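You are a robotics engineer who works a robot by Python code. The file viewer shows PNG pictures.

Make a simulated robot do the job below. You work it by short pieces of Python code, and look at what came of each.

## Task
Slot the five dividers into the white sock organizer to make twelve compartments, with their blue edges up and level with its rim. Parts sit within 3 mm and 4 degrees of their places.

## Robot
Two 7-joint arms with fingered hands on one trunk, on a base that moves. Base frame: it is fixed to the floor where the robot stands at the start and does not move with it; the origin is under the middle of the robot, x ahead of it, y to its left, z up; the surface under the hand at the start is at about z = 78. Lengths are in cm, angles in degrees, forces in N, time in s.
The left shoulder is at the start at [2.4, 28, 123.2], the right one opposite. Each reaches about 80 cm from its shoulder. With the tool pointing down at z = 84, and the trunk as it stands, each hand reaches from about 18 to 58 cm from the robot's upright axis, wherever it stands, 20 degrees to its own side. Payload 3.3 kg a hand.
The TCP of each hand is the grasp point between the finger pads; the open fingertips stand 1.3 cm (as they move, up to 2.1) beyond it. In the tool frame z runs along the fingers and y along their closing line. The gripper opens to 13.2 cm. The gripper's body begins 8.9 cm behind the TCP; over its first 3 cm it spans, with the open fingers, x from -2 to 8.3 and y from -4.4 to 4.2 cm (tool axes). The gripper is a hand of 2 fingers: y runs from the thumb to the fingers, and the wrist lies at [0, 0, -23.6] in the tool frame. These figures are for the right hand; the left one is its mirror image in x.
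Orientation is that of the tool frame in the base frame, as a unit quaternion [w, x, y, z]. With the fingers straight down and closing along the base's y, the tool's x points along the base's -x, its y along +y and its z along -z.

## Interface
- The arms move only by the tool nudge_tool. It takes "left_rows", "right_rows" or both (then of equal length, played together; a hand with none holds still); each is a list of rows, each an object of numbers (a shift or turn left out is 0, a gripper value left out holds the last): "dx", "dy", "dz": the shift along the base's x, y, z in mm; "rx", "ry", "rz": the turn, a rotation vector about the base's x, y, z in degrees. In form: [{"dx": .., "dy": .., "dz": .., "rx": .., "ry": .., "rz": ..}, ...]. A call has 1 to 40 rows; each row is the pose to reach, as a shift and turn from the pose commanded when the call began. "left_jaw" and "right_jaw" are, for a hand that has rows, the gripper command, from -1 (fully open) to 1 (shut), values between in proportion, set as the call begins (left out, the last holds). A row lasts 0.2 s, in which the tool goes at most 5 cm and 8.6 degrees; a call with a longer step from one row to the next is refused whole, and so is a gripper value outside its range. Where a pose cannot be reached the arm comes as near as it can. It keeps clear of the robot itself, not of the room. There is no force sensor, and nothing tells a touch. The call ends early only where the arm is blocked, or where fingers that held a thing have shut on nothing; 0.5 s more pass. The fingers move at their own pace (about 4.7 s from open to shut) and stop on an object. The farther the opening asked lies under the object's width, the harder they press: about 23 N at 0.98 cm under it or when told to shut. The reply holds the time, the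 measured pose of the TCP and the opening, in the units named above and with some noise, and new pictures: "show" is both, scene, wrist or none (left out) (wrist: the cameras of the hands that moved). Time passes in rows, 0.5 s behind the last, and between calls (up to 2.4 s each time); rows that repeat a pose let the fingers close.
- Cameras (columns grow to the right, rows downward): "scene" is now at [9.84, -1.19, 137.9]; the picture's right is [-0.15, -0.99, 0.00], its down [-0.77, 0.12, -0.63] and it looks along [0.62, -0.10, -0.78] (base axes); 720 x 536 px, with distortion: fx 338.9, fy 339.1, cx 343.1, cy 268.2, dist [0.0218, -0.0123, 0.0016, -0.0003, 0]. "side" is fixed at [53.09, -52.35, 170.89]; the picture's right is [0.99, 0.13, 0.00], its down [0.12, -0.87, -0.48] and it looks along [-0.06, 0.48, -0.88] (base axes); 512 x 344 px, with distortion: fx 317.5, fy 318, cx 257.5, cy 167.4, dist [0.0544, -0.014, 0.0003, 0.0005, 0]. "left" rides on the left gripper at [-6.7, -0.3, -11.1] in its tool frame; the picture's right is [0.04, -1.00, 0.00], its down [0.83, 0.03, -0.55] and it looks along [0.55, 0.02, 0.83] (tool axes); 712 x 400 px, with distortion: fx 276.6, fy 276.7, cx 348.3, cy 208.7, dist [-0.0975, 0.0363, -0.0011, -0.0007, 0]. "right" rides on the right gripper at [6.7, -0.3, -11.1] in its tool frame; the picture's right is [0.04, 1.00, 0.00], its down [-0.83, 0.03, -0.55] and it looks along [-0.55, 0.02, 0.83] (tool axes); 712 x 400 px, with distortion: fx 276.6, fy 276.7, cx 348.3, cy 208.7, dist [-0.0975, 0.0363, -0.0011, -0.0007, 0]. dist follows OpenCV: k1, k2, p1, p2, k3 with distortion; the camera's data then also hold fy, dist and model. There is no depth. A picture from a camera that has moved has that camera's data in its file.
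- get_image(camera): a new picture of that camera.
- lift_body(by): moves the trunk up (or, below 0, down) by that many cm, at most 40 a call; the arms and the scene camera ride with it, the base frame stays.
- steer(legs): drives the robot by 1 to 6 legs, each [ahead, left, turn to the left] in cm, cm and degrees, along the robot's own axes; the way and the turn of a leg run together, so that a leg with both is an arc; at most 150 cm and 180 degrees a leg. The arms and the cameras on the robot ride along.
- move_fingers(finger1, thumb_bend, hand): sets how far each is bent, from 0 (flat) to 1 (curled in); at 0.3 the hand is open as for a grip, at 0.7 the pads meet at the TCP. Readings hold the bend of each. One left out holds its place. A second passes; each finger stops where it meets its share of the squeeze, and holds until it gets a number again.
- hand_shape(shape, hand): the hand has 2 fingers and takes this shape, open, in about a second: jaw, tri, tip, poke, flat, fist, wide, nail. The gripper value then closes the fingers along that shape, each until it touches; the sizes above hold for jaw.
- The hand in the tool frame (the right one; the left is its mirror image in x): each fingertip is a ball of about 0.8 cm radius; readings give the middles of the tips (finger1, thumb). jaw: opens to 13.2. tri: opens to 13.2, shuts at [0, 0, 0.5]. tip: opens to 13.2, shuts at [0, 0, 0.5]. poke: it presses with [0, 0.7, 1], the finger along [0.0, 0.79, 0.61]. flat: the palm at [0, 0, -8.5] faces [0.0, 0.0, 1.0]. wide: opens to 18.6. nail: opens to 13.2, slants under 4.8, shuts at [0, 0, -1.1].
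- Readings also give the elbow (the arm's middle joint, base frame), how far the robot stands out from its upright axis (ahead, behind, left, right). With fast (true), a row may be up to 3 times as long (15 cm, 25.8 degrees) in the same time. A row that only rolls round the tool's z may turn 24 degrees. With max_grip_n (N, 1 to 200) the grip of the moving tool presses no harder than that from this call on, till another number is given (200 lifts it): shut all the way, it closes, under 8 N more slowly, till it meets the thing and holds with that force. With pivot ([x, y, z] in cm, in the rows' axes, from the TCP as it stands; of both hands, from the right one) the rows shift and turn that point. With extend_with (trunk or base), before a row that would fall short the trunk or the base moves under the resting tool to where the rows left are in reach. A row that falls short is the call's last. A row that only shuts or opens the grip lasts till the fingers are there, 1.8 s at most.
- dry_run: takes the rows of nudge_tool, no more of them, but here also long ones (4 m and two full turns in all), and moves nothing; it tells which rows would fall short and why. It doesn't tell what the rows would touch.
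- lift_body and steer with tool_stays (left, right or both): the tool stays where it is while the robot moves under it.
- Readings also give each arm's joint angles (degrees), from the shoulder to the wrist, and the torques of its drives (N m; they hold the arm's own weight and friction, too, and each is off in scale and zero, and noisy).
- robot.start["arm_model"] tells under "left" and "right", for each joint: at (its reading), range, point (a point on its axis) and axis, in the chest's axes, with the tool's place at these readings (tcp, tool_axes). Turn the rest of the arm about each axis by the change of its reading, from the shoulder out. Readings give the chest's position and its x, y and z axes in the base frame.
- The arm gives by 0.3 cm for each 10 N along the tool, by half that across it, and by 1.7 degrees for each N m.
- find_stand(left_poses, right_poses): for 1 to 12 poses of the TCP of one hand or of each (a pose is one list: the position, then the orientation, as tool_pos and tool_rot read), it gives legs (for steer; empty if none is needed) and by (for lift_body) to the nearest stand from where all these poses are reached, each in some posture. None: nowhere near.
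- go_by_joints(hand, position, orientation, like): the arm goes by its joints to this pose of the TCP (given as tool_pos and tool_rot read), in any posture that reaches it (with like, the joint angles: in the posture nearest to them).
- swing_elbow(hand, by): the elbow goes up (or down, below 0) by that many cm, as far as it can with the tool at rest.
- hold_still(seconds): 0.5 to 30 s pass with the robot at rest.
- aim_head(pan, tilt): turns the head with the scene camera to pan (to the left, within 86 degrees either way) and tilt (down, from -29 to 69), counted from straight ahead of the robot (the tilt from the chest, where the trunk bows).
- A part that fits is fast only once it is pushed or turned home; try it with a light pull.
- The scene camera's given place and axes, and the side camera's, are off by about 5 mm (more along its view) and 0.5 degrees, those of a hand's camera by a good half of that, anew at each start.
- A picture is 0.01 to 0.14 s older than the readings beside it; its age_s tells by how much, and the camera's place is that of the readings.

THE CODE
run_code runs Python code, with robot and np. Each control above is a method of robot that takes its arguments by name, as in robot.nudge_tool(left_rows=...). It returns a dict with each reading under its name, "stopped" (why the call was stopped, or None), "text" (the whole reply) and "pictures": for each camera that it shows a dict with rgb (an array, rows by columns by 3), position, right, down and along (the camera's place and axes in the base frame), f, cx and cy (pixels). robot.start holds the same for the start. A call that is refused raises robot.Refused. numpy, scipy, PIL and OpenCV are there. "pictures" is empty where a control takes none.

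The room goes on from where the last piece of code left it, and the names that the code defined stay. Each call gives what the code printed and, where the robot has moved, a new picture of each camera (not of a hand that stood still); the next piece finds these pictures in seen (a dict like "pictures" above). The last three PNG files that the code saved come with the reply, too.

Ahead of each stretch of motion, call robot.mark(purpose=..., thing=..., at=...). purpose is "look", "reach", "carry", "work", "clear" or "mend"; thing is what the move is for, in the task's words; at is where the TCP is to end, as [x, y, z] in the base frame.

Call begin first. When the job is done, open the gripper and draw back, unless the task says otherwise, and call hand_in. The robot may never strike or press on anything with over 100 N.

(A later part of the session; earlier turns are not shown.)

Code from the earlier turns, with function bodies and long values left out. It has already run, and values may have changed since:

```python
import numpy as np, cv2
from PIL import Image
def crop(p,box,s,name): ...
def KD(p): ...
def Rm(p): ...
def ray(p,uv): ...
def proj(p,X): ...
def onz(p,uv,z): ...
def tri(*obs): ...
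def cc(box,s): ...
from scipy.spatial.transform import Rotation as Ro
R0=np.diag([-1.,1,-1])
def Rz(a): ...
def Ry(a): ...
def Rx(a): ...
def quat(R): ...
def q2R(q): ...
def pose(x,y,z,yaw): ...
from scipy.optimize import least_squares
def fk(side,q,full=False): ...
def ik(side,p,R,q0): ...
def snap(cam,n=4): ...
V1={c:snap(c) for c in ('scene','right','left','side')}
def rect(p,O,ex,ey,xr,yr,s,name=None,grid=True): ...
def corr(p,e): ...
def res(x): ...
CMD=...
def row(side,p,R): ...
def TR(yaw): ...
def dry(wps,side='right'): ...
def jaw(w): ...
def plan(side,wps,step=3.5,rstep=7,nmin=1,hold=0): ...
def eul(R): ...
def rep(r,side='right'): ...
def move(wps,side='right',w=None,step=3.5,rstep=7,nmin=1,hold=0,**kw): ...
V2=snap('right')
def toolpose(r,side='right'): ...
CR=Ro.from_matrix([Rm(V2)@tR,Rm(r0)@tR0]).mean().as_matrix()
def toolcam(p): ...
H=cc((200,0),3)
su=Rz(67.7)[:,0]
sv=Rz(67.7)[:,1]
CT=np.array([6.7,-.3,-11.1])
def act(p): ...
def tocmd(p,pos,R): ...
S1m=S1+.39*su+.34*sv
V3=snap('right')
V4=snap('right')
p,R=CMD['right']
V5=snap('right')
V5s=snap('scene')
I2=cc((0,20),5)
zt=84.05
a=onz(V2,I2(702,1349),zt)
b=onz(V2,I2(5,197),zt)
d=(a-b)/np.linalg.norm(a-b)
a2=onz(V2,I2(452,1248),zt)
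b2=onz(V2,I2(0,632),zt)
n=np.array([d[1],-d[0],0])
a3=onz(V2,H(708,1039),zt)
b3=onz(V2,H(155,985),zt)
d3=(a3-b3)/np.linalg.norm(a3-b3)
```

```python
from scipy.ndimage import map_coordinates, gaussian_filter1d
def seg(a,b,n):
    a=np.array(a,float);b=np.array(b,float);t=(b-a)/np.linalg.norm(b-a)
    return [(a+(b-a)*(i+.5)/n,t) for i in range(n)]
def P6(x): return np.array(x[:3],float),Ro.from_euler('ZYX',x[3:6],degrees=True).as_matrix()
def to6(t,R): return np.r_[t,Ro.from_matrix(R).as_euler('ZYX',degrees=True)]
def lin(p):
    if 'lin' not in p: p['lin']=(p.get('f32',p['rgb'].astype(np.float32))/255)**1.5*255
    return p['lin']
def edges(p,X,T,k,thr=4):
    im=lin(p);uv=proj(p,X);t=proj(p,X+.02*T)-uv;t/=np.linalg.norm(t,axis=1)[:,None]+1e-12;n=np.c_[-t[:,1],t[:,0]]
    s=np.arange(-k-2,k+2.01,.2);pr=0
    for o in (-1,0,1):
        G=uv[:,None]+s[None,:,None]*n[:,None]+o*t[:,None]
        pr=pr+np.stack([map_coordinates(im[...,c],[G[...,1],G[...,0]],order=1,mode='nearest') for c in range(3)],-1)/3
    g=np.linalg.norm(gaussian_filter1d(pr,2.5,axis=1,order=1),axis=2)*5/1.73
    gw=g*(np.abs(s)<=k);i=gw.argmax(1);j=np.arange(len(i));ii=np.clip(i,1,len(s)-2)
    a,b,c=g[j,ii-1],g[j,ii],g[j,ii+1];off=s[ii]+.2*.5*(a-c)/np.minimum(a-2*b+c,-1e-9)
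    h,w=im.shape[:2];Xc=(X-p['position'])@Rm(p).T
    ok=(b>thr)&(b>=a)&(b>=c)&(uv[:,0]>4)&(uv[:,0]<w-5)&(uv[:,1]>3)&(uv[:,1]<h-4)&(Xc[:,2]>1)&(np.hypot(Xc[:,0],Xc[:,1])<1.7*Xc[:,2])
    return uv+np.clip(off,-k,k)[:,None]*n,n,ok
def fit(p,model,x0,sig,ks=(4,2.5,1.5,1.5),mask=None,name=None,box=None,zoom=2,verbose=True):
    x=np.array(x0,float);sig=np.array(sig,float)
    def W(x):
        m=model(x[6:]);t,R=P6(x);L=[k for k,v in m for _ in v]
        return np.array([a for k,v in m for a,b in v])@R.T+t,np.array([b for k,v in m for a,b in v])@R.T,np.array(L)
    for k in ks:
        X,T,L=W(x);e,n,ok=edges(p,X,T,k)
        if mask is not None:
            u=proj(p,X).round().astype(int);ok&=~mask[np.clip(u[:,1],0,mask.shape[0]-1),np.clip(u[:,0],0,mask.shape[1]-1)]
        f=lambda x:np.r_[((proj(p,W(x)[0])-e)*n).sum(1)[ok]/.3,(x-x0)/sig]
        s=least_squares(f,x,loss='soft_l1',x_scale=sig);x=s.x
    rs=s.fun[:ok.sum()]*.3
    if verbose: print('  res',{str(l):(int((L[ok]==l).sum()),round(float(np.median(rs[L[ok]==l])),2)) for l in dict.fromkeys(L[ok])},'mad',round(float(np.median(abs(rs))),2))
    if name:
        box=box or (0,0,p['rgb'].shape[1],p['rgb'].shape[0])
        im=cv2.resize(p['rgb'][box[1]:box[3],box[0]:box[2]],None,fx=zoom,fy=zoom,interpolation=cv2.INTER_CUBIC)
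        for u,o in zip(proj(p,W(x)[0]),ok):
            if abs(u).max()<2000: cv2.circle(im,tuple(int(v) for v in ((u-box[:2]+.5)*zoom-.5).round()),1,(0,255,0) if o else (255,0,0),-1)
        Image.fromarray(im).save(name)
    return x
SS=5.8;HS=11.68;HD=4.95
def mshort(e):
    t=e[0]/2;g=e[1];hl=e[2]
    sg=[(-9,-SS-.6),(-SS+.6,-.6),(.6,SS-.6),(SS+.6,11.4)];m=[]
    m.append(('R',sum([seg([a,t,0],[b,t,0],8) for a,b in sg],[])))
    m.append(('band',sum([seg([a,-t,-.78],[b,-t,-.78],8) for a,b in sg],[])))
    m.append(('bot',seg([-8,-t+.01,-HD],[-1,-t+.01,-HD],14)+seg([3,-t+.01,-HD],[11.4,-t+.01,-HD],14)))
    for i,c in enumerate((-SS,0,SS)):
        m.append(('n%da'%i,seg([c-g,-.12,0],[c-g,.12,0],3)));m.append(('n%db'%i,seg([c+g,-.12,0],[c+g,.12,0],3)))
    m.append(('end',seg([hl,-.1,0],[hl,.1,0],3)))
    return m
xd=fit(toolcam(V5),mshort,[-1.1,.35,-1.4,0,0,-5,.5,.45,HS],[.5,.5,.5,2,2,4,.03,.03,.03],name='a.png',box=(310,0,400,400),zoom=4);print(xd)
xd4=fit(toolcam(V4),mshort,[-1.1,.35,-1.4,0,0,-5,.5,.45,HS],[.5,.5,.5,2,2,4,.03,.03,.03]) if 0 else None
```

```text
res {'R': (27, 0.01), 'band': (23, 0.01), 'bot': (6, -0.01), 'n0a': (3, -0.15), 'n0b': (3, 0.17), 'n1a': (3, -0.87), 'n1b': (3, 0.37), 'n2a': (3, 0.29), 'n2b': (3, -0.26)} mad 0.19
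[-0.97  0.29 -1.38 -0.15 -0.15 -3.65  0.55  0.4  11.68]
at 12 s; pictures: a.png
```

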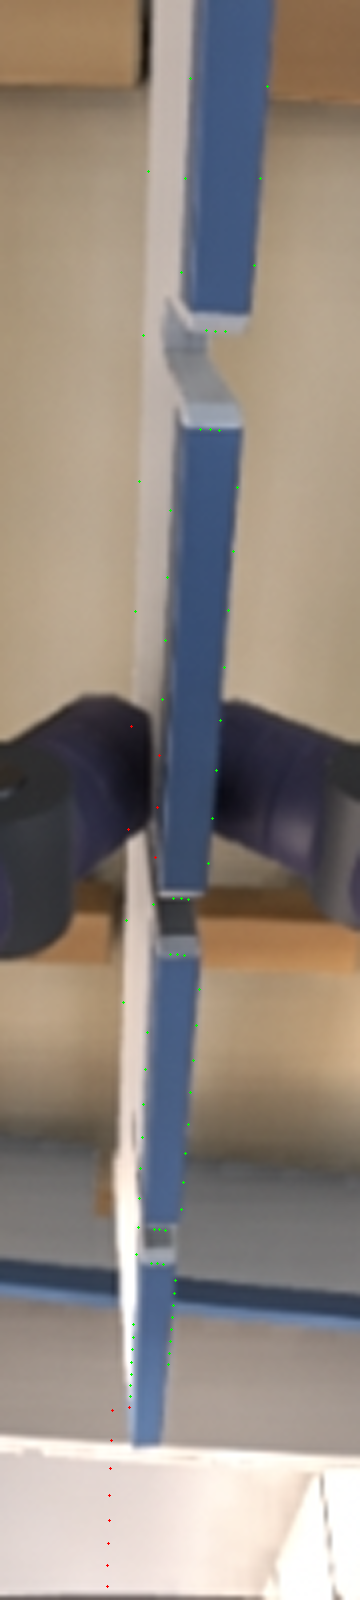

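```python
def handcam(p):
    q=dict(p);q['position']=R0@CT;q['right'],q['down'],q['along']=CR@R0;return q
def edges(p,X,T,k,L,thr=4):
    im=lin(p);uv=proj(p,X);t=proj(p,X+.02*T)-uv;t/=np.linalg.norm(t,axis=1)[:,None]+1e-12;n=np.c_[-t[:,1],t[:,0]]
    s=np.arange(-k-2,k+2.01,.2);pr=0
    for o in (-1,0,1):
        G=uv[:,None]+s[None,:,None]*n[:,None]+o*t[:,None]
        pr=pr+np.stack([map_coordinates(im[...,c],[G[...,1],G[...,0]],order=1,mode='nearest') for c in range(3)],-1)/3
    gg=gaussian_filter1d(pr,2.5,axis=1,order=1)*5
    g=np.linalg.norm(gg,axis=2)/1.73
    for j,l in enumerate(L):
        if l.endswith('+'): g[j]=gg[j,:,0]
        if l.endswith('-'): g[j]=-gg[j,:,0]
    gw=g*(np.abs(s)<=k);i=gw.argmax(1);j=np.arange(len(i));ii=np.clip(i,1,len(s)-2)
    a,b,c=g[j,ii-1],g[j,ii],g[j,ii+1];off=s[ii]+.2*.5*(a-c)/np.minimum(a-2*b+c,-1e-9)
    h,w=im.shape[:2];Xc=(X-p['position'])@Rm(p).T
    ok=(b>thr)&(b>=a)&(b>=c)&(uv[:,0]>4)&(uv[:,0]<w-5)&(uv[:,1]>3)&(uv[:,1]<h-4)&(Xc[:,2]>1)&(np.hypot(Xc[:,0],Xc[:,1])<1.7*Xc[:,2])
    return uv+np.clip(off,-k,k)[:,None]*n,n,ok
def fit(p,model,x0,sig,ks=(4,2.5,1.5,1.5),mask=None,name=None,box=None,zoom=2,verbose=True,skip=()):
    x=np.array(x0,float);sig=np.array(sig,float)
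    def W(x):
        m=[(k,v) for k,v in model(x[6:]) if k not in skip];t,R=P6(x);L=[k for k,v in m for _ in v]
        return np.array([a for k,v in m for a,b in v])@R.T+t,np.array([b for k,v in m for a,b in v])@R.T,np.array(L)
    for k in ks:
        X,T,L=W(x);e,n,ok=edges(p,X,T,k,L)
        if mask is not None:
            u=np.clip(proj(p,X),-1e4,1e4).round().astype(int);ok&=~mask[np.clip(u[:,1],0,mask.shape[0]-1),np.clip(u[:,0],0,mask.shape[1]-1)]
        f=lambda x:np.r_[((proj(p,W(x)[0])-e)*n).sum(1)[ok]/.3,(x-x0)/sig]
        s=least_squares(f,x,loss='soft_l1',x_scale=sig);x=s.x
    rs=s.fun[:ok.sum()]*.3
    if verbose: print('  res',{str(l):(int((L[ok]==l).sum()),round(float(np.median(rs[L[ok]==l])),2)) for l in dict.fromkeys(L[ok])},'mad',round(float(np.median(abs(rs))),2))
    if name:
        box=box or (0,0,p['rgb'].shape[1],p['rgb'].shape[0])
        im=cv2.resize(p['rgb'][box[1]:box[3],box[0]:box[2]],None,fx=zoom,fy=zoom,interpolation=cv2.INTER_CUBIC)
        for u,o in zip(proj(p,W(x)[0]),ok):
            if abs(u).max()<2000: cv2.circle(im,tuple(int(v) for v in ((u-box[:2]+.5)*zoom-.5).round()),1,(0,255,0) if o else (255,0,0),-1)
        Image.fromarray(im).save(name)
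    return x
def mshort(e):
    t=e[0]/2;g=e[1];hl=e[2]
    sg=[(-9,-SS-.6),(-SS+.6,-.6),(.6,SS-.6),(SS+.6,11.4)];m=[]
    m.append(('R',sum([seg([a,t,0],[b,t,0],8) for a,b in sg],[])))
    m.append(('band+',seg([-9,-t,-.78],[-6.5,-t,-.78],6)+seg([-5.1,-t,-.78],[-2.8,-t,-.78],6)+seg([1,-t,-.78],[5,-t,-.78],8)+seg([7,-t,-.78],[11,-t,-.78],8)))
    m.append(('bot',seg([-8.5,-.245,-HD],[-.5,-.245,-HD],20)+seg([3,-.245,-HD],[11.4,-.245,-HD],20)))
    for i,c in enumerate((-SS,0,SS)):
        m.append(('n%d+'%i,seg([c-g,-.12,0],[c-g,.12,0],4)));m.append(('n%d-'%i,seg([c+g,-.12,0],[c+g,.12,0],4)))
    m.append(('end',seg([hl,-.1,0],[hl,.1,0],4)))
    return m
np.set_printoptions(precision=3)
SGD=[.5,.5,.5,2,2,4,.03,.03,.01]
xd=fit(handcam(V5),mshort,[1.05,.3,1.35,0,0,-4,.52,.45,HS],SGD,name='a.png',box=(310,0,400,400),zoom=4);print(xd)
print(fit(handcam(V4),mshort,[1.05,.3,1.35,0,0,-4,.52,.45,HS],SGD))
print(fit(handcam(V3),mshort,[1.05,-.1,1.35,0,0,0,.52,.45,HS],[.5,.5,.5,2,2,.1,.03,.03,.01],skip=('bot',)))
print(fit(handcam(V2),mshort,[.3,.25,-3.7,0,0,0,.52,.45,HS],[.5,.5,.5,2,2,.1,.03,.03,.01],skip=('bot',)))
```

```text
res {'R': (30, -0.01), 'band+': (26, 0.04), 'bot': (40, 0.0), 'n0+': (4, -0.16), 'n0-': (4, 0.16), 'n1+': (4, 0.06), 'n1-': (4, -0.33), 'n2+': (4, 0.32), 'n2-': (4, -0.13), 'end': (4, 0.01)} mad 0.14
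[ 0.875  0.31   1.441  0.129  0.223 -4.518  0.501  0.462 11.68 ]
  res {'R': (30, 0.04), 'band+': (26, 0.02), 'bot': (40, 0.0), 'n0+': (4, -0.07), 'n0-': (4, 0.1), 'n1+': (4, -0.01), 'n1-': (4, -0.06), 'n2+': (4, 0.42), 'n2-': (4, -0.24), 'end': (4, -0.0)} mad 0.11
[ 0.873  0.305  1.433  0.199 -0.001 -4.498  0.498  0.463 11.68 ]
  res {'R': (30, 0.03), 'band+': (23, -0.05), 'n0+': (4, -0.09), 'n0-': (4, 0.15), 'n1+': (4, 0.03), 'n1-': (4, -0.24), 'n2+': (4, 0.38), 'n2-': (4, -0.09), 'end': (4, -0.08)} mad 0.14
[ 0.983 -0.078  1.368  0.207 -0.533  0.003  0.462  0.456 11.682]
  res {'R': (29, 0.01), 'band+': (26, 0.04), 'n0+': (4, -0.01), 'n0-': (4, 0.06), 'n1+': (4, -0.15), 'n1-': (4, -0.11), 'n2+': (4, 0.68), 'n2-': (4, 0.06), 'end': (4, -0.17)} mad 0.15
[ 0.34   0.281 -3.745  0.25  -0.425  0.005  0.464  0.46  11.686]
at 12 s; pictures: a.png
```

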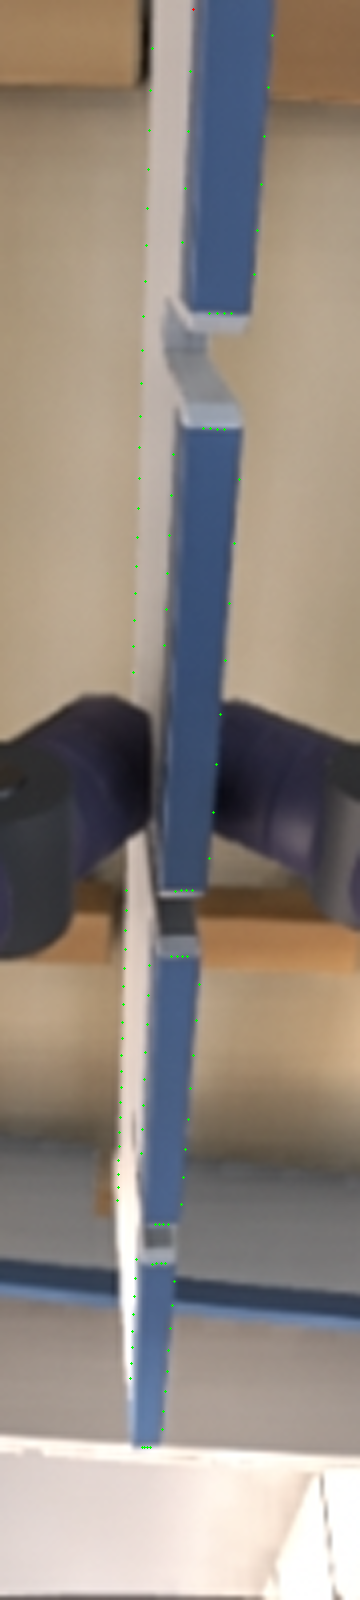

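```python
def mbox(e):
    a,b,ai,bi,dp,sl,gw=e;m=[]
    m+=[('oF',seg([a,-b+.5,0],[a,b-.5,0],40)),('oN',seg([-a,-b+.5,0],[-a,b-.5,0],40)),('oL',seg([-a+.5,b,0],[a-.5,b,0],40)),('oR',seg([-a+.5,-b,0],[a-.5,-b,0],40))]
    ys=[(-bi+.6,-sl/2-.8),(-sl/2+.8,sl/2-.8),(sl/2+.8,bi-.6)];xs=[(-ai+.6,-SS-.8),(-SS+.8,-.8),(.8,SS-.8),(SS+.8,ai-.6)]
    for nm,sg in (('F',1),('N',-1)):
        m.append(('i'+nm,sum([seg([sg*ai,p,0],[sg*ai,q,0],10) for p,q in ys],[])))
        m.append(('g'+nm,sum([seg([sg*ai,c+d,-.7],[sg*ai,c+d,-4.3],6) for c in (-sl/2,sl/2) for d in (-gw/2,gw/2)],[])))
    m.append(('fF',sum([seg([ai,p,-dp],[ai,q,-dp],6) for p,q in ys],[])))
    for nm,sg in (('L',1),('R',-1)):
        m.append(('i'+nm,sum([seg([p,sg*bi,0],[q,sg*bi,0],7) for p,q in xs],[])))
        m.append(('g'+nm,sum([seg([c+d,sg*bi,-.7],[c+d,sg*bi,-4.3],6) for c in (-SS,0,SS) for d in (-gw/2,gw/2)],[])))
    return m
def fmask(p,dil=7):
    im=p['rgb'].astype(int);R_,G_,B_=im[...,0],im[...,1],im[...,2]
    m=((B_-G_>10)&(G_<150))|(im.max(2)<62)
    m=cv2.morphologyEx(m.astype(np.uint8),cv2.MORPH_OPEN,np.ones((4,4),np.uint8))
    n,lab,st,_=cv2.connectedComponentsWithStats(m);m=np.isin(lab,[i for i in range(1,n) if st[i,4]>900])
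    return cv2.dilate(m.astype(np.uint8),np.ones((dil,dil),np.uint8))>0
BD=[12.33,15.03,11.3,14.0,4.95,9.55,.56]
xb=fit(V1['right'],mbox,[71.2,21.05,84.3,-26.5,0,0]+BD,[1,1,1,2,1,1]+[.2]*7,mask=fmask(V1['right']),name='a.png',box=(240,0,570,260),zoom=4,skip=('iN','iR','gR','gN'));print(xb)
BOX=np.r_[xb[:2],84.15,xb[3],0,0]
def hand_for(box,xd,local,ypr):
    tb,Rb=P6(box);td,Rd=P6(xd)
    Rw=Rb@Ro.from_euler('ZYX',ypr,degrees=True).as_matrix();pw=tb+Rb@np.array(local,float)
    Rh=Rw@Rd.T;return pw-Rh@td,Rh@R0
tg=hand_for(BOX,xd,[0,4.78,HD+1.2],[0,0,0]);print(tg[0],eul(tg[1]))
wps=[([62,4,90.3],TR(22)),tg];print(dry(wps+[(tg[0]-[0,0,6.5],tg[1])]))
```

```text
res {'oF': (40, 0.0), 'oN': (30, 0.02), 'oL': (34, -0.01), 'oR': (34, -0.01), 'iF': (30, -0.03), 'gF': (24, 0.0), 'fF': (18, 0.03), 'iL': (28, -0.01), 'gL': (36, -0.09)} mad 0.06
[ 71.782  21.384  82.612 -26.477  -0.07    0.113  12.925  15.765  11.929  14.741   5.12   10.695   0.001]
[73.048 25.878 88.836] [-26.624  -0.212   4.519]
every row is in reach
at 12 s; pictures: scene, side, a.png
```

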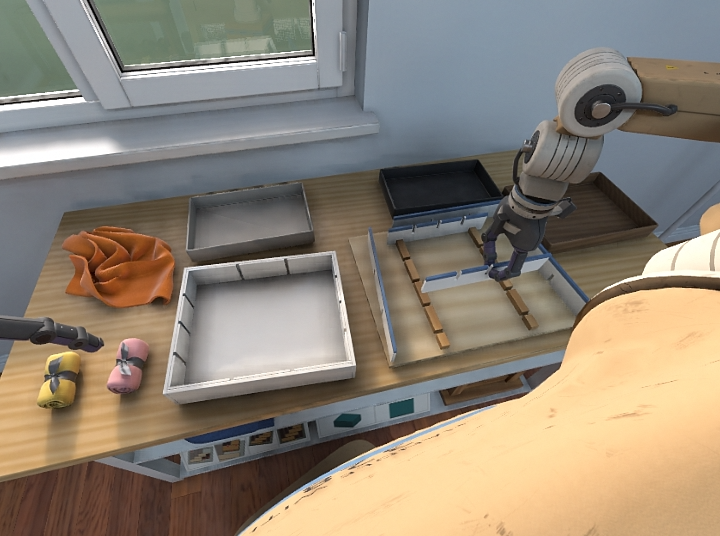

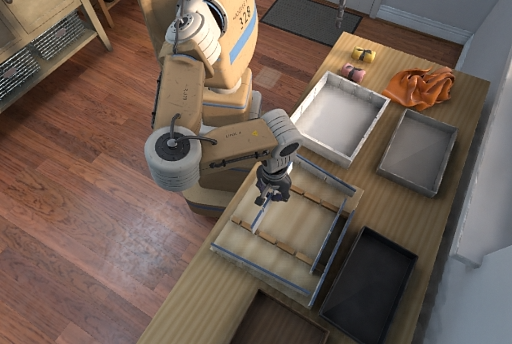

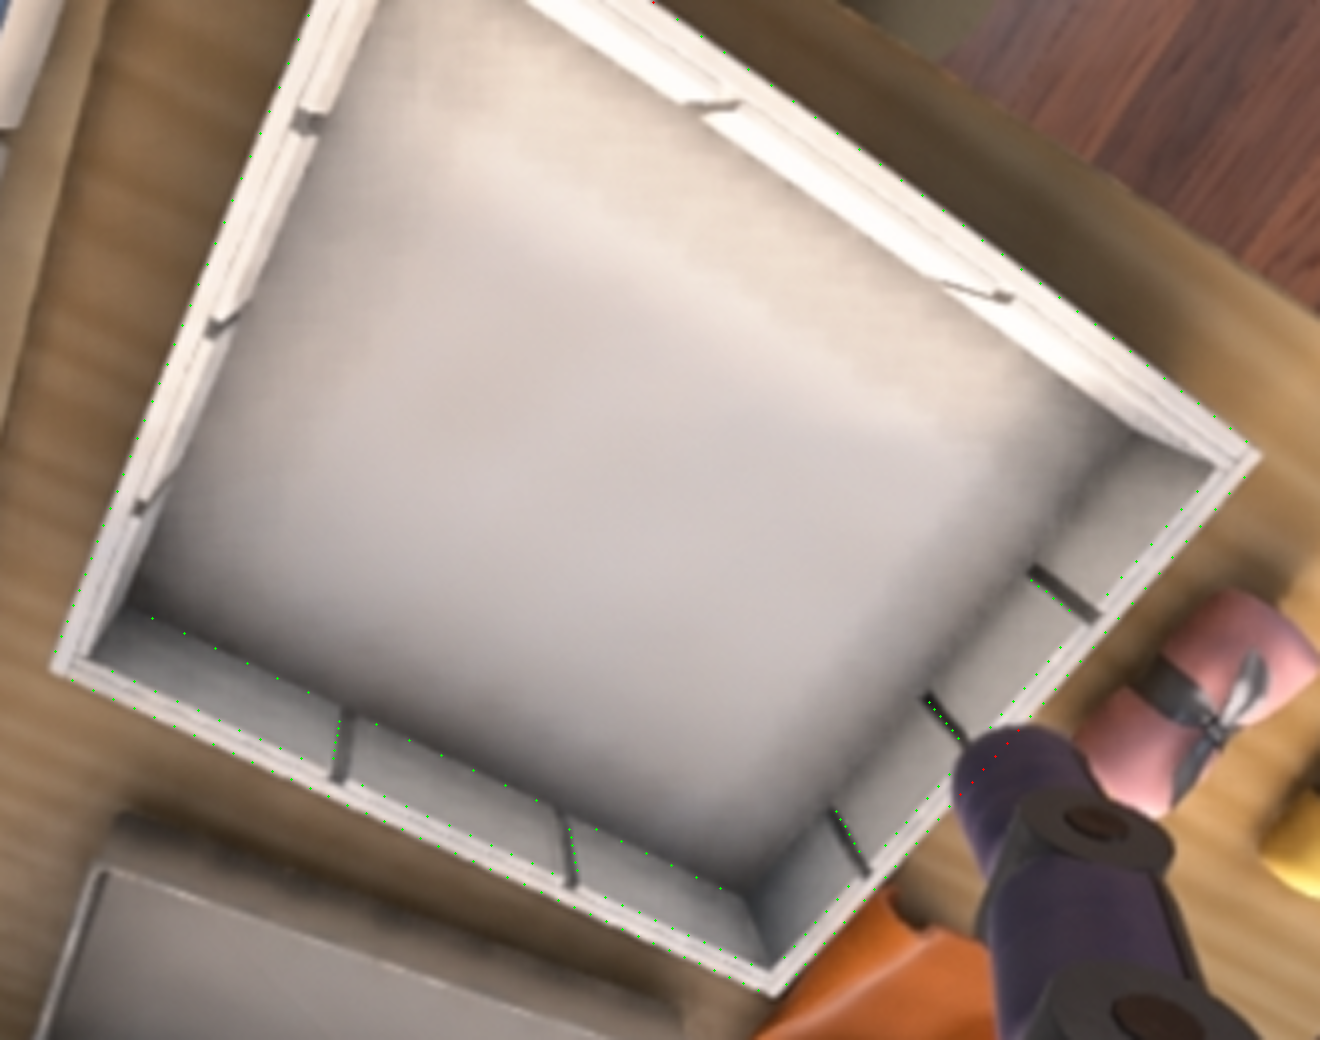

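```python
def mbox(e):
    a,b,ai,bi,dp,sl,gw=e;m=[];Z=np.array([0,0,1.])
    for nm,w,ho,hi,lo,li,gs in (('F',[1,0,0],a,ai,b,bi,(-sl/2,sl/2)),('N',[-1,0,0],a,ai,b,bi,(-sl/2,sl/2)),('L',[0,1,0],b,bi,a,ai,(-SS,0,SS)),('R',[0,-1,0],b,bi,a,ai,(-SS,0,SS))):
        w=np.array(w,float);t=np.cross(Z,w);c=[-li+.2]+list(gs)+[li-.2];sp=[(c[i]+.8,c[i+1]-.8) for i in range(len(c)-1)]
        m.append(('o'+nm,seg(w*ho-t*(lo-.5),w*ho+t*(lo-.5),50)))
        m.append(('i'+nm,sum([seg(w*hi+t*p,w*hi+t*q,10) for p,q in sp],[])))
        m.append(('f'+nm,sum([seg(w*hi+t*p-dp*Z,w*hi+t*q-dp*Z,5) for p,q in sp],[])))
        for pol,d in (('-',-gw/2),('+',gw/2)):
            m.append(('g'+nm+pol,sum([seg(w*hi+t*(g+d)-.7*Z,w*hi+t*(g+d)-4.3*Z,6) for g in gs],[])))
    return m
def sk(*ws): return tuple(x for w in ws for x in ('i'+w,'f'+w,'g'+w+'+','g'+w+'-'))
xb=fit(V1['right'],mbox,[71.2,21.05,84.3,-26.5,0,0]+BD,[1,1,1,2,1,1]+[.2]*7,ks=(2.5,1.5,1.5),mask=fmask(V1['right']),skip=sk('N','R')+('fL',));print(xb)
BOX=np.r_[xb[:2],84.15,xb[3],0,0];assert abs(xb[2]-84.2)<.5
tg=hand_for(BOX,xd,[0,4.78,HD+1.2],[0,0,0]);print(tg[0],eul(tg[1]))
r=move([([62,4,90.3],TR(22)),tg])
V6=snap('right');V6s=snap('scene');V6l=snap('left');print(act(V6)[0],eul(act(V6)[1]))
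crop(V6,(280,200,420,400),7,'a.png');crop(V6s,(155,200,375,410),6,'b.png');crop(V6l,(400,0,712,220),5,'c.png')
```

```text
res {'oF': (50, -0.05), 'iF': (30, -0.03), 'fF': (15, 0.02), 'gF-': (12, 0.07), 'gF+': (12, -0.26), 'oN': (37, 0.01), 'oL': (43, 0.01), 'iL': (40, 0.05), 'gL-': (18, -0.21), 'gL+': (18, -0.04), 'oR': (42, -0.01)} mad 0.06
[ 71.223  21.071  84.227 -26.45   -0.101   0.071  12.32   15.039  11.381  14.064   4.899   9.589   0.573]
[72.486 25.565 88.836] [-26.596  -0.212   4.519]
t 15.9 stopped None pos [72.35, 25.61, 89.09] cmd [72.486 25.565 88.836] ypr [-26.846   0.066   4.226] cmd [-26.596  -0.212   4.519] w 0.02
   tips [[-0.06, 0.93, 0.55], [0.01, -0.54, 0.38]] bend [0.7, 0.7] q [95.5, -2.4, -108.2, 69.3, -69.9, 9.8, 99.6] tau [13.93, -0.08, 5.77, 0.19, 0.38, -0.26, 0.08] chest [30.0, 31.37, 123.16]
[72.388 25.713 89.132] [-26.663   0.17    4.204]
at 16 s; pictures: scene, right, side, a.png, b.png, c.png
```

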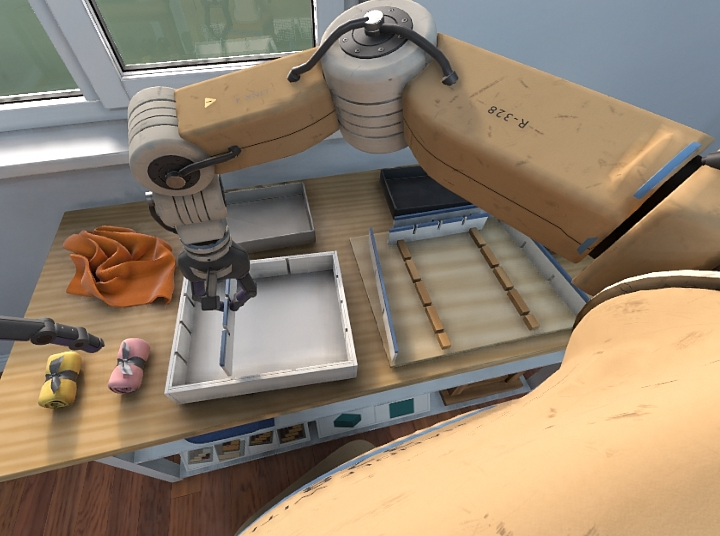

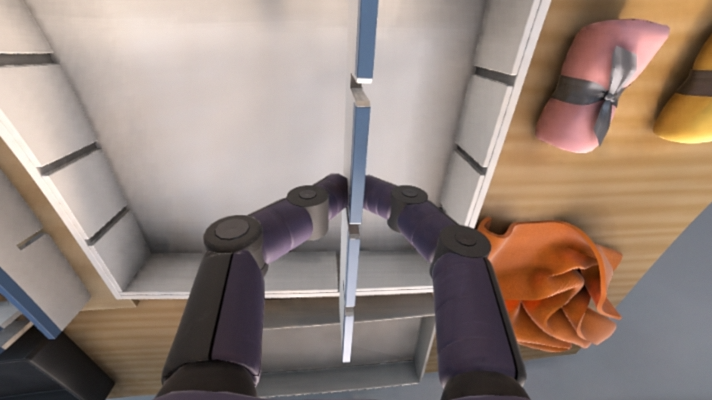

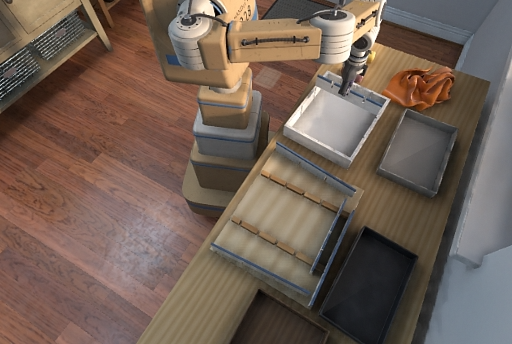

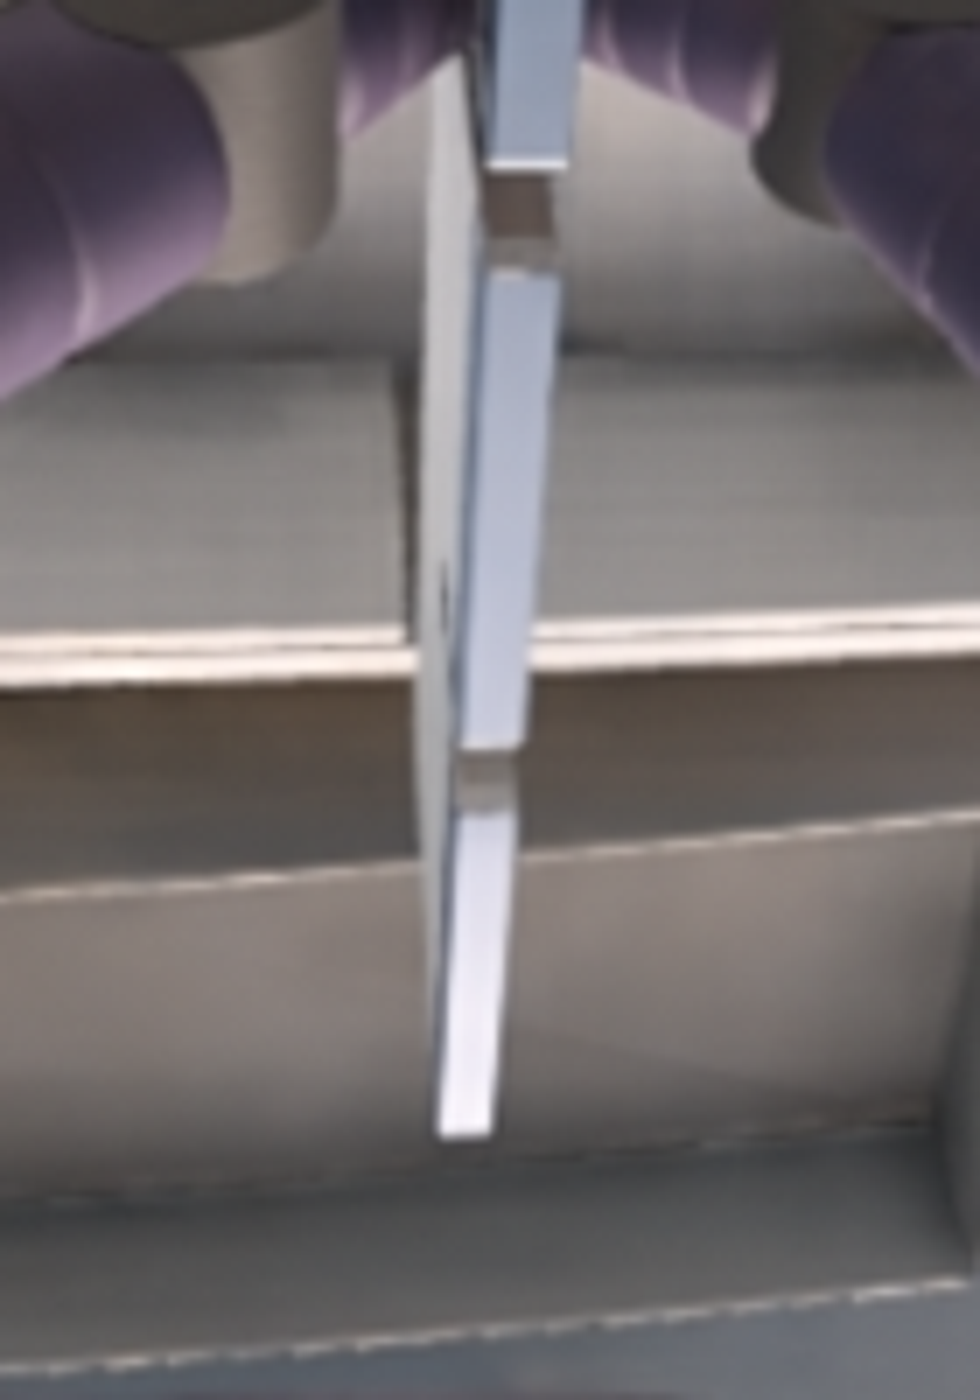

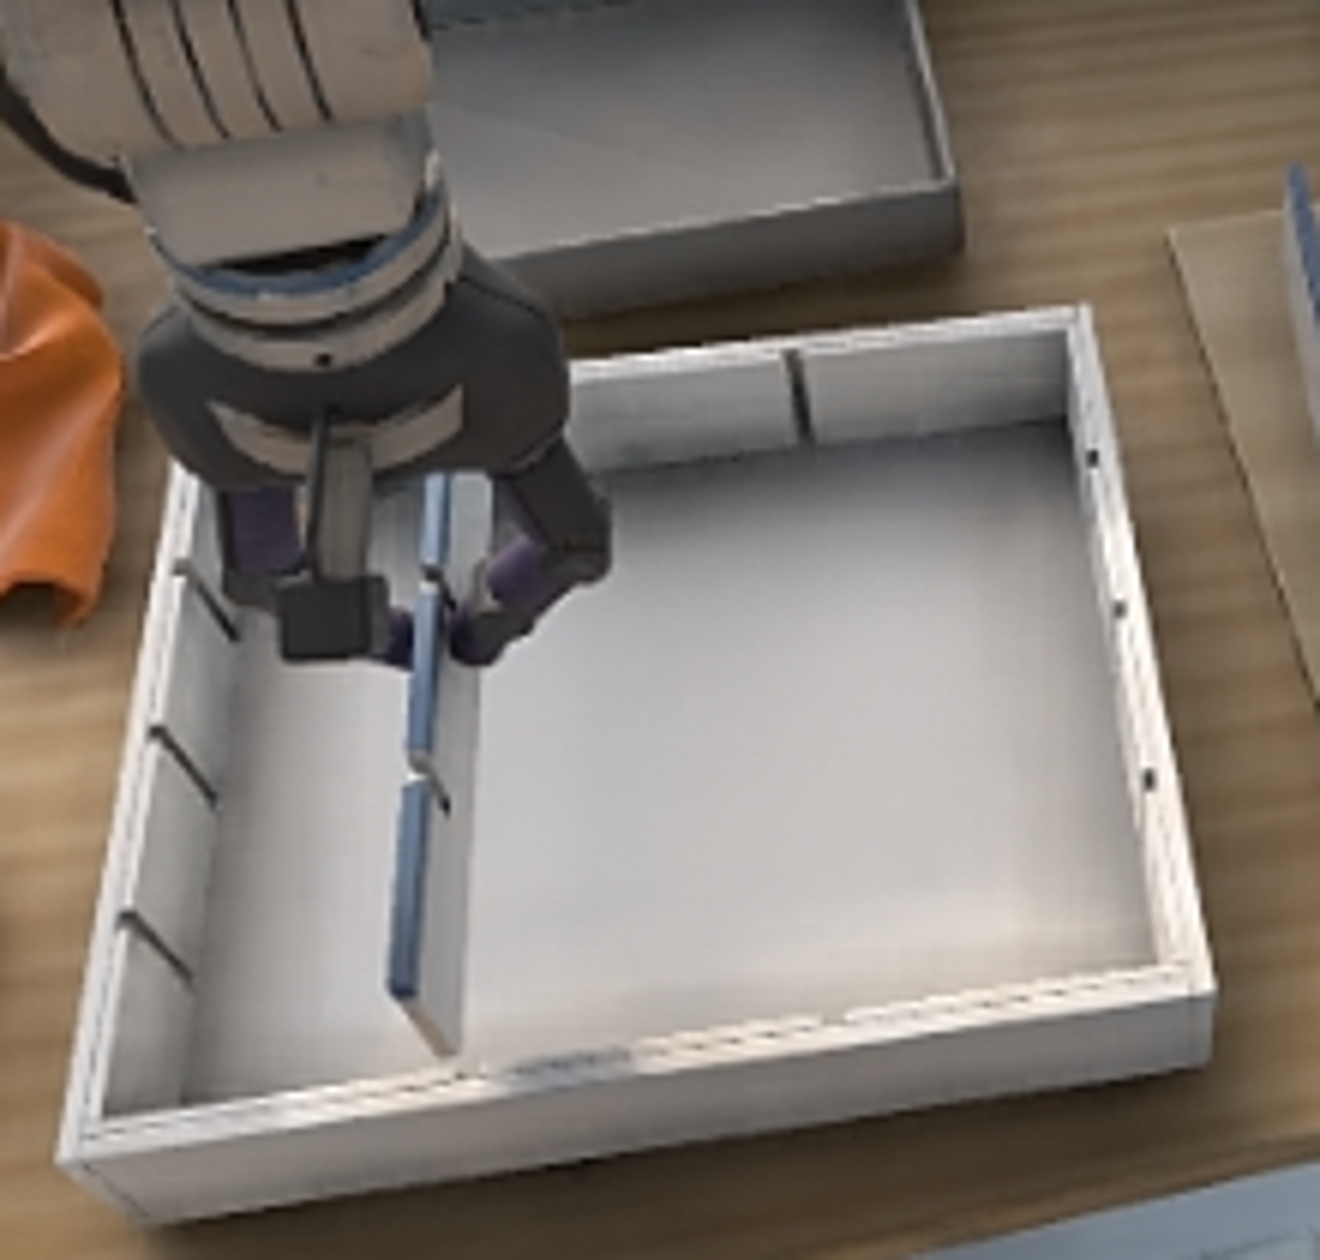

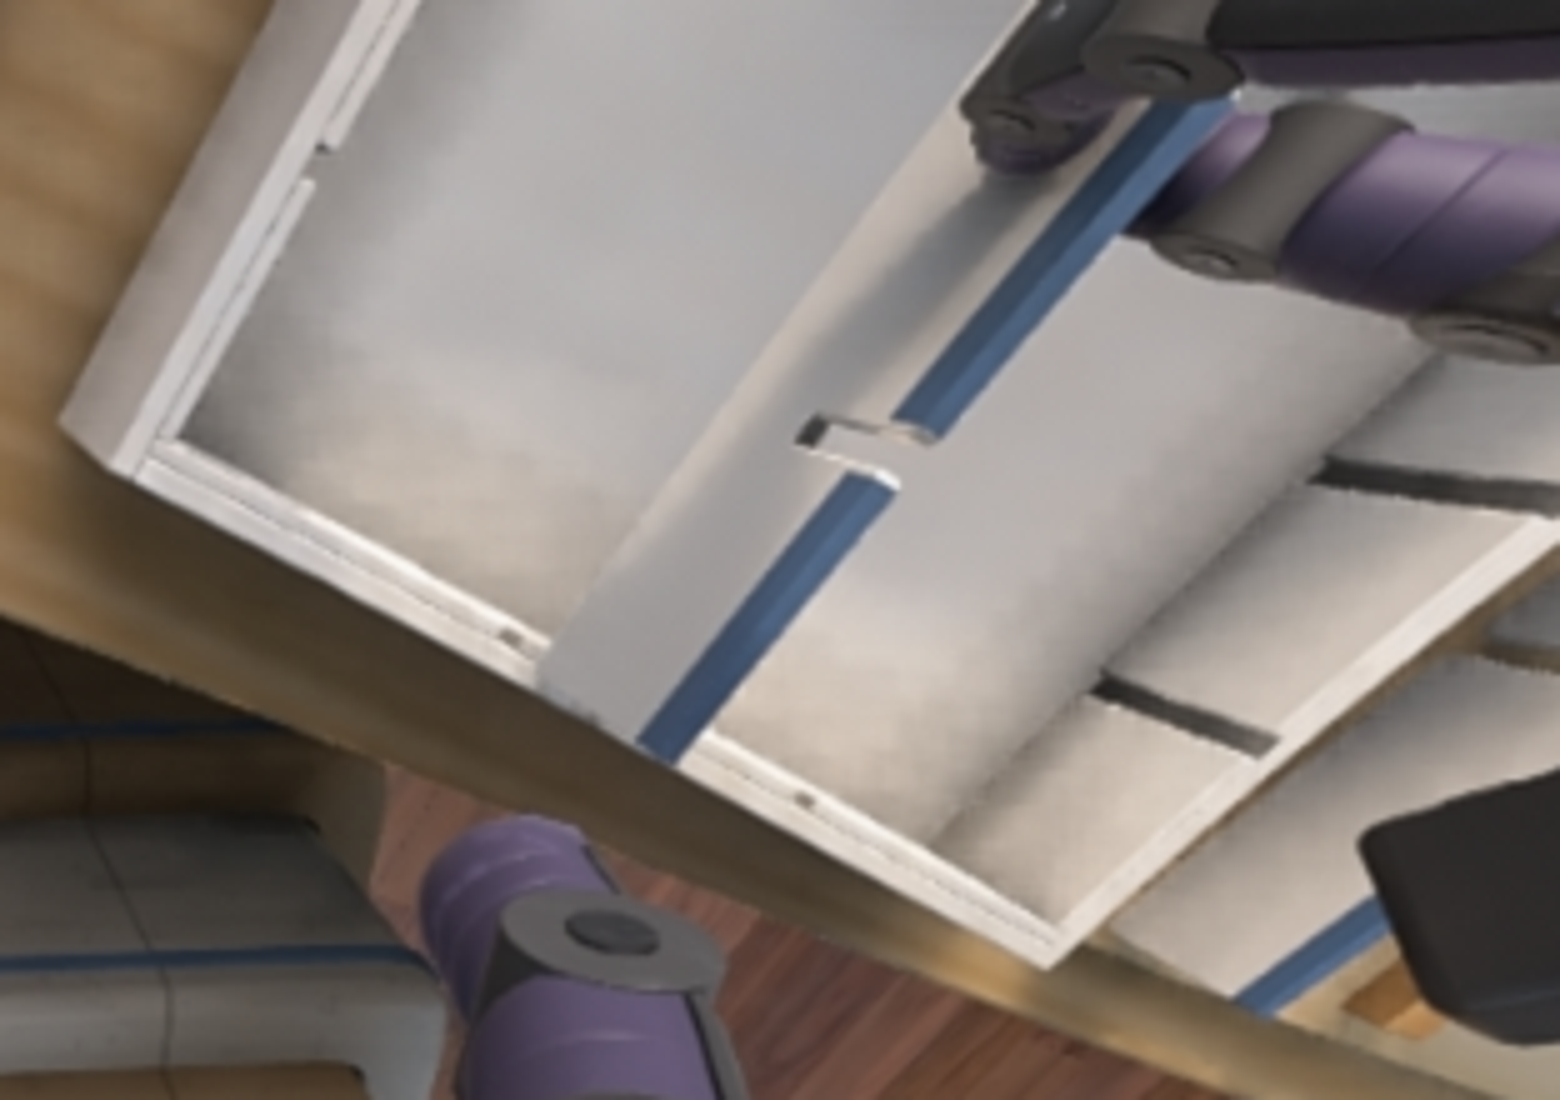

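```python
def inv6(x): t,R=P6(x);return to6(-R.T@t,R.T)
def mul6(a,b): t,R=P6(a);u,S=P6(b);return to6(t+R@u,R@S)
def H6(p): a,R=act(p);return to6(a,R@R0)
FM=np.zeros((400,712),np.uint8)
cv2.fillPoly(FM,[np.array([(148,400),(172,320),(198,255),(198,225),(225,208),(280,190),(300,178),(335,168),(372,168),(425,182),(470,218),(497,235),(500,270),(522,330),(535,400),(432,400),(428,290),(422,268),(385,238),(365,218),(340,218),(328,240),(272,270),(268,330),(264,400)])],1)
FMD=FM.copy();cv2.fillPoly(FMD,[np.array([(342,0),(384,0),(358,368),(336,368),(333,300)])],1);FM=FM>0;FMD=FMD>0
BD=list(xb[6:])
x0=np.r_[mul6(inv6(H6(V6)),BOX),BD]
xh=fit(handcam(V6),mbox,x0,[1,1,1,2,2,2]+[.002]*7,ks=(5,3,1.5,1.5),mask=FMD,skip=sk('N')+('oN',),name='a.png');print(x0[:6],xh)
xh2=fit(handcam(V6),mbox,xh,[1,1,1,2,2,2]+[.1]*7,ks=(2,1.5,1.5),mask=FMD,skip=sk('N')+('oN',));print(xh2)
for x in (xh,xh2):
    rel=mul6(inv6(x),xd);t,R=P6(rel);print('rel',rel,'far',t+R@[HS,0,-HD],'near',t+R@[-HS,0,-HD],'box',mul6(H6(V6),x))
def camin(p,x):
    t,R=P6(x);q=dict(p);q['position']=R.T@(p['position']-t);q['right'],q['down'],q['along']=Rm(p)@R;return q
rect(camin(handcam(V6),xh2),[0,0,0],[0,-1,0],[-1,0,0],(-16,16),(-13.5,10),48,'b.png')
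```

```text
res {'oF': (29, 0.05), 'iF': (20, -0.11), 'fF': (3, -0.04), 'oL': (29, 0.26), 'iL': (25, -0.23), 'fL': (8, -0.39), 'gL-': (12, -0.01), 'gL+': (12, -0.13), 'oR': (29, -0.12), 'iR': (26, 0.15), 'fR': (5, -0.6), 'gR-': (16, 0.18), 'gR+': (17, -0.11)} mad 0.17
[ 1.057 -5.024 -4.623  0.225 -0.154 -4.205] [ 1.034 -4.923 -4.706  0.181 -0.355 -4.075 12.32  15.037 11.382 14.071  4.899  9.589  0.574]
  res {'oF': (29, -0.01), 'iF': (20, -0.02), 'fF': (5, 0.18), 'oL': (29, 0.15), 'iL': (25, -0.21), 'fL': (9, 0.18), 'gL-': (12, -0.11), 'gL+': (12, -0.04), 'oR': (29, -0.18), 'iR': (26, 0.22), 'fR': (7, -0.04), 'gR-': (16, 0.07), 'gR+': (17, -0.07)} mad 0.16
[ 1.046 -4.935 -4.719  0.197 -0.283 -4.068 12.336 15.047 11.414 14.089  4.808  9.589  0.587]
rel [-0.104  4.783  6.504 -0.011  0.58  -0.444] far [11.525  4.742  1.436] near [-11.834   4.747   1.672] box [ 71.25   21.176  84.075 -26.508  -0.197   0.13 ]
rel [-0.122  4.795  6.517 -0.032  0.51  -0.451] far [11.514  4.75   1.463] near [-11.845   4.763   1.671] box [ 71.255  21.161  84.061 -26.487  -0.127   0.137]
at 16 s; pictures: a.png, b.png
```

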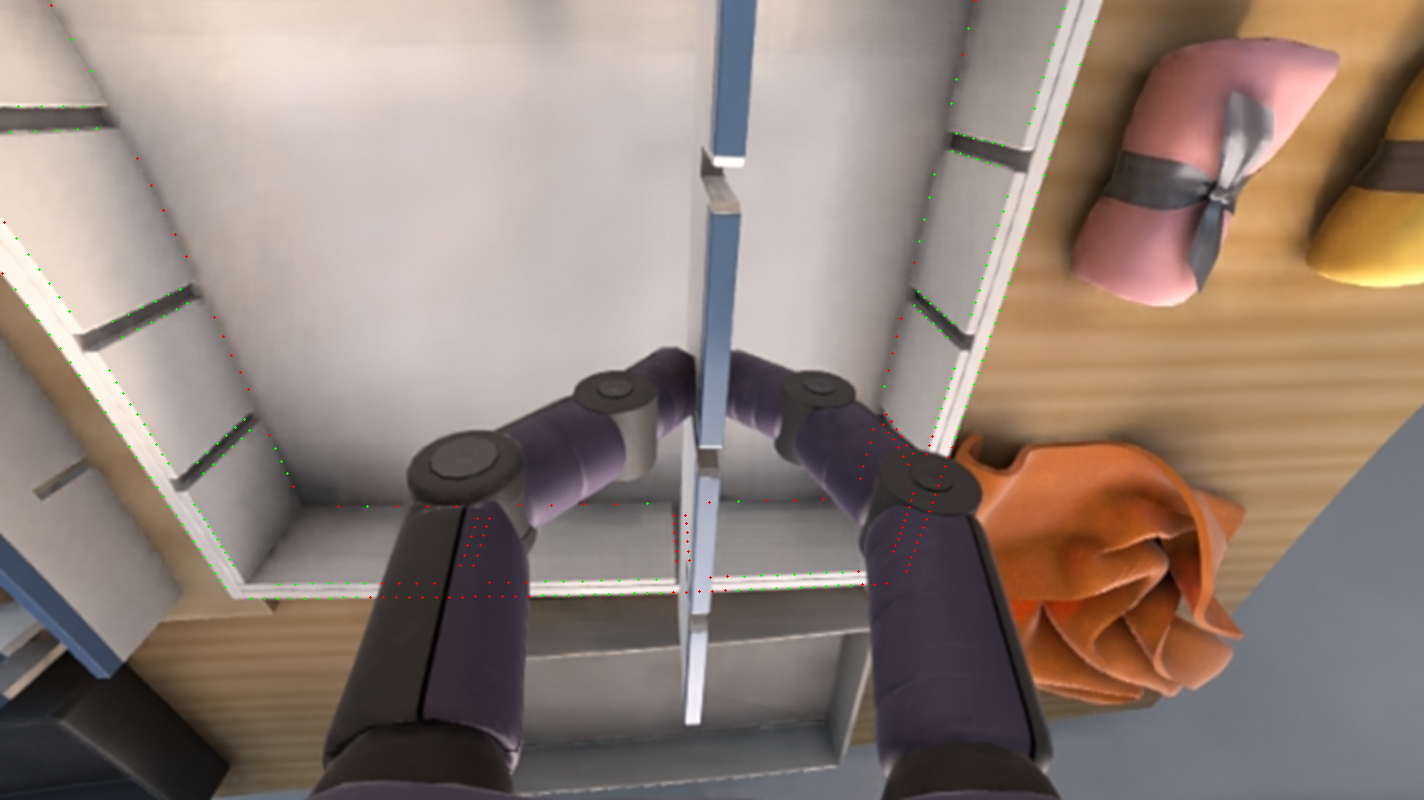

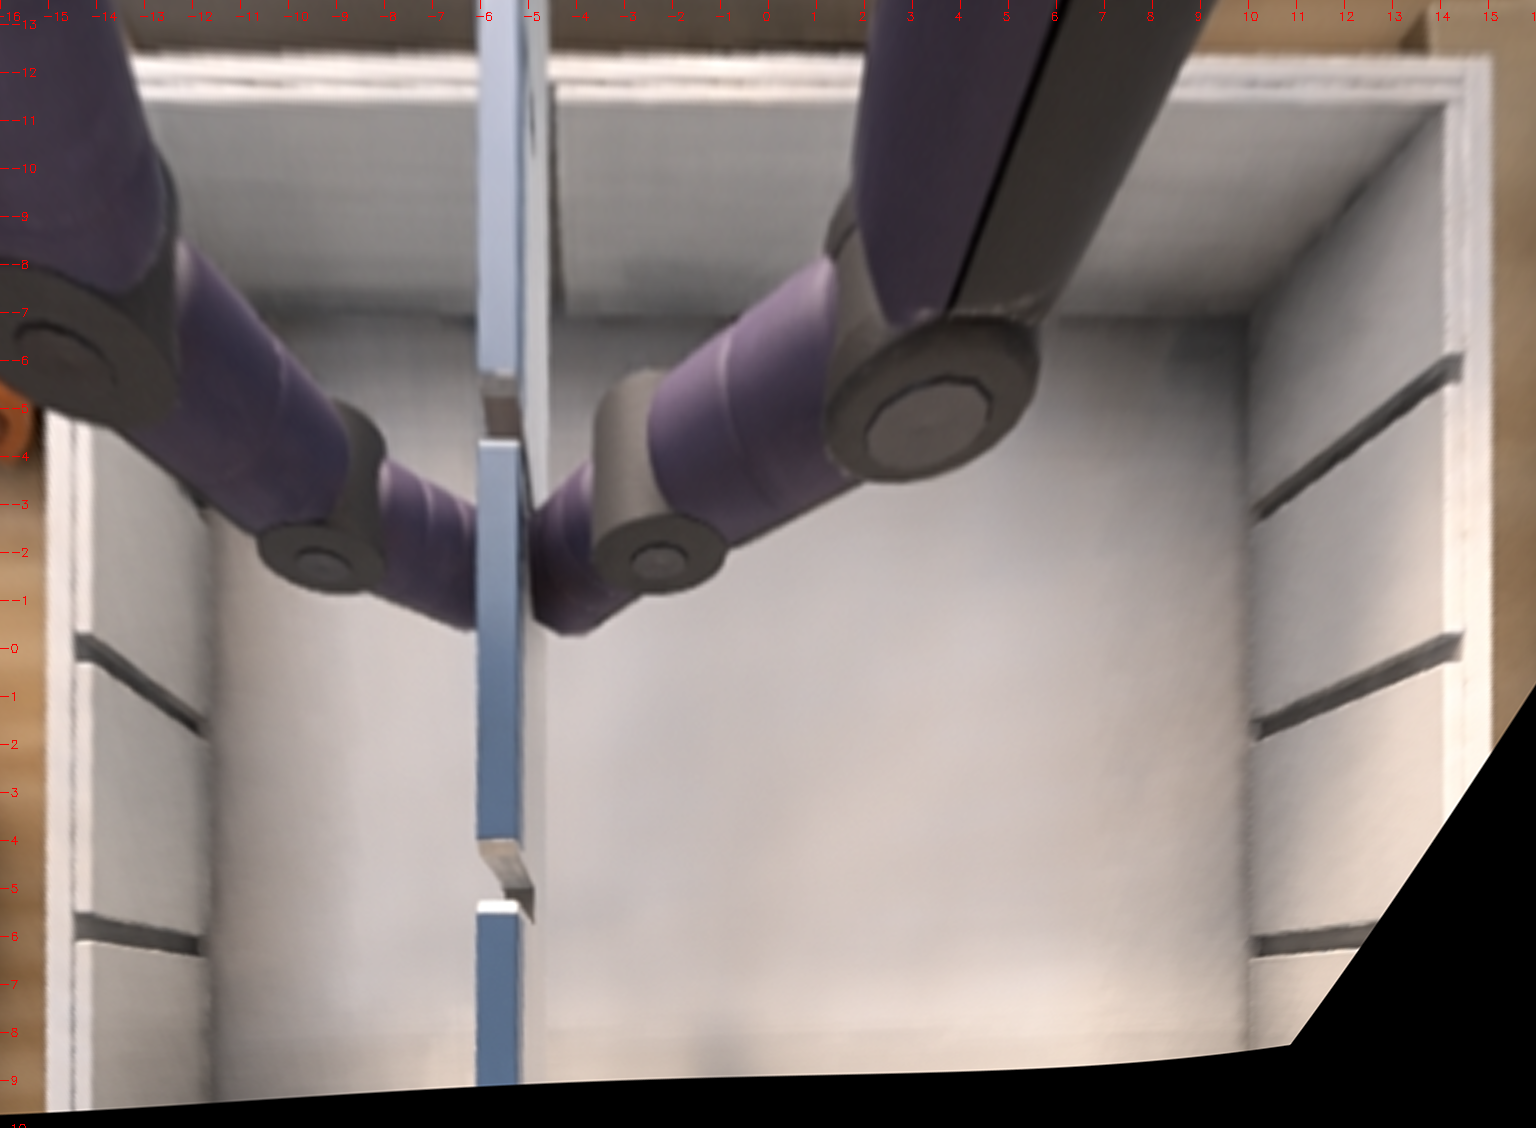

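```python
BD=[12.33,15.04,11.40,14.08,4.85,9.59,.58]
xd6=fit(handcam(V6),mshort,xd,SGD,ks=(1.5,1.5),skip=('n1+','n1-','n2+','n2-'));print(xd6)
def boxfit(p,skip,mask=None,**kw):
    return fit(p,mbox,np.r_[BOX,BD],[1,1,1,2,2,2]+[.002]*7,ks=(6,4,2,1.5,1.5),skip=skip,mask=mask,**kw)
def mpoly(shape,*polys):
    m=np.zeros(shape,np.uint8);[cv2.fillPoly(m,[np.array(q)],1) for q in polys];return m>0
xl=boxfit(V6l,sk('L','F','N')+('oF','oL','fR'),mask=mpoly((400,712),[(505,130),(600,0),(712,0),(712,80),(620,60),(540,158)]),name='a.png',box=(400,0,712,220),zoom=4);print(xl)
xs=boxfit(V6s,sk('N','R')+('oN',),mask=mpoly((536,720),[(170,240),(262,240),(262,320),(170,320)]),name='b.png',box=(155,240,375,410),zoom=5);print(xs)
```

```text
res {'R': (30, -0.01), 'band+': (27, 0.0), 'bot': (34, 0.01), 'n0+': (4, -0.0), 'n0-': (4, -0.02), 'end': (4, 0.0)} mad 0.1
[ 0.907  0.304  1.325  0.034 -0.353 -4.447  0.515  0.464 11.68 ]
  res {'oN': (50, -0.0), 'oR': (24, 0.05), 'iR': (20, -0.06), 'gR-': (9, 0.13), 'gR+': (9, -0.13)} mad 0.05
[ 70.224  17.055  92.052 -28.366   1.458  36.72   12.33   15.04   11.4    14.08    4.85    9.59    0.58 ]
  res {'oF': (25, -0.06), 'iF': (15, 0.03), 'fF': (8, 0.12), 'gF-': (6, -0.07), 'gF+': (6, 0.08), 'oL': (26, 0.11), 'iL': (20, -0.12), 'fL': (10, -0.11), 'gL-': (12, -0.16), 'gL+': (12, 0.15), 'oR': (50, -0.01)} mad 0.1
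[ 71.472  20.209  84.62  -26.754  -0.393   0.376  12.33   15.039  11.4    14.081   4.85    9.59    0.58 ]
at 16 s; pictures: a.png, b.png
```

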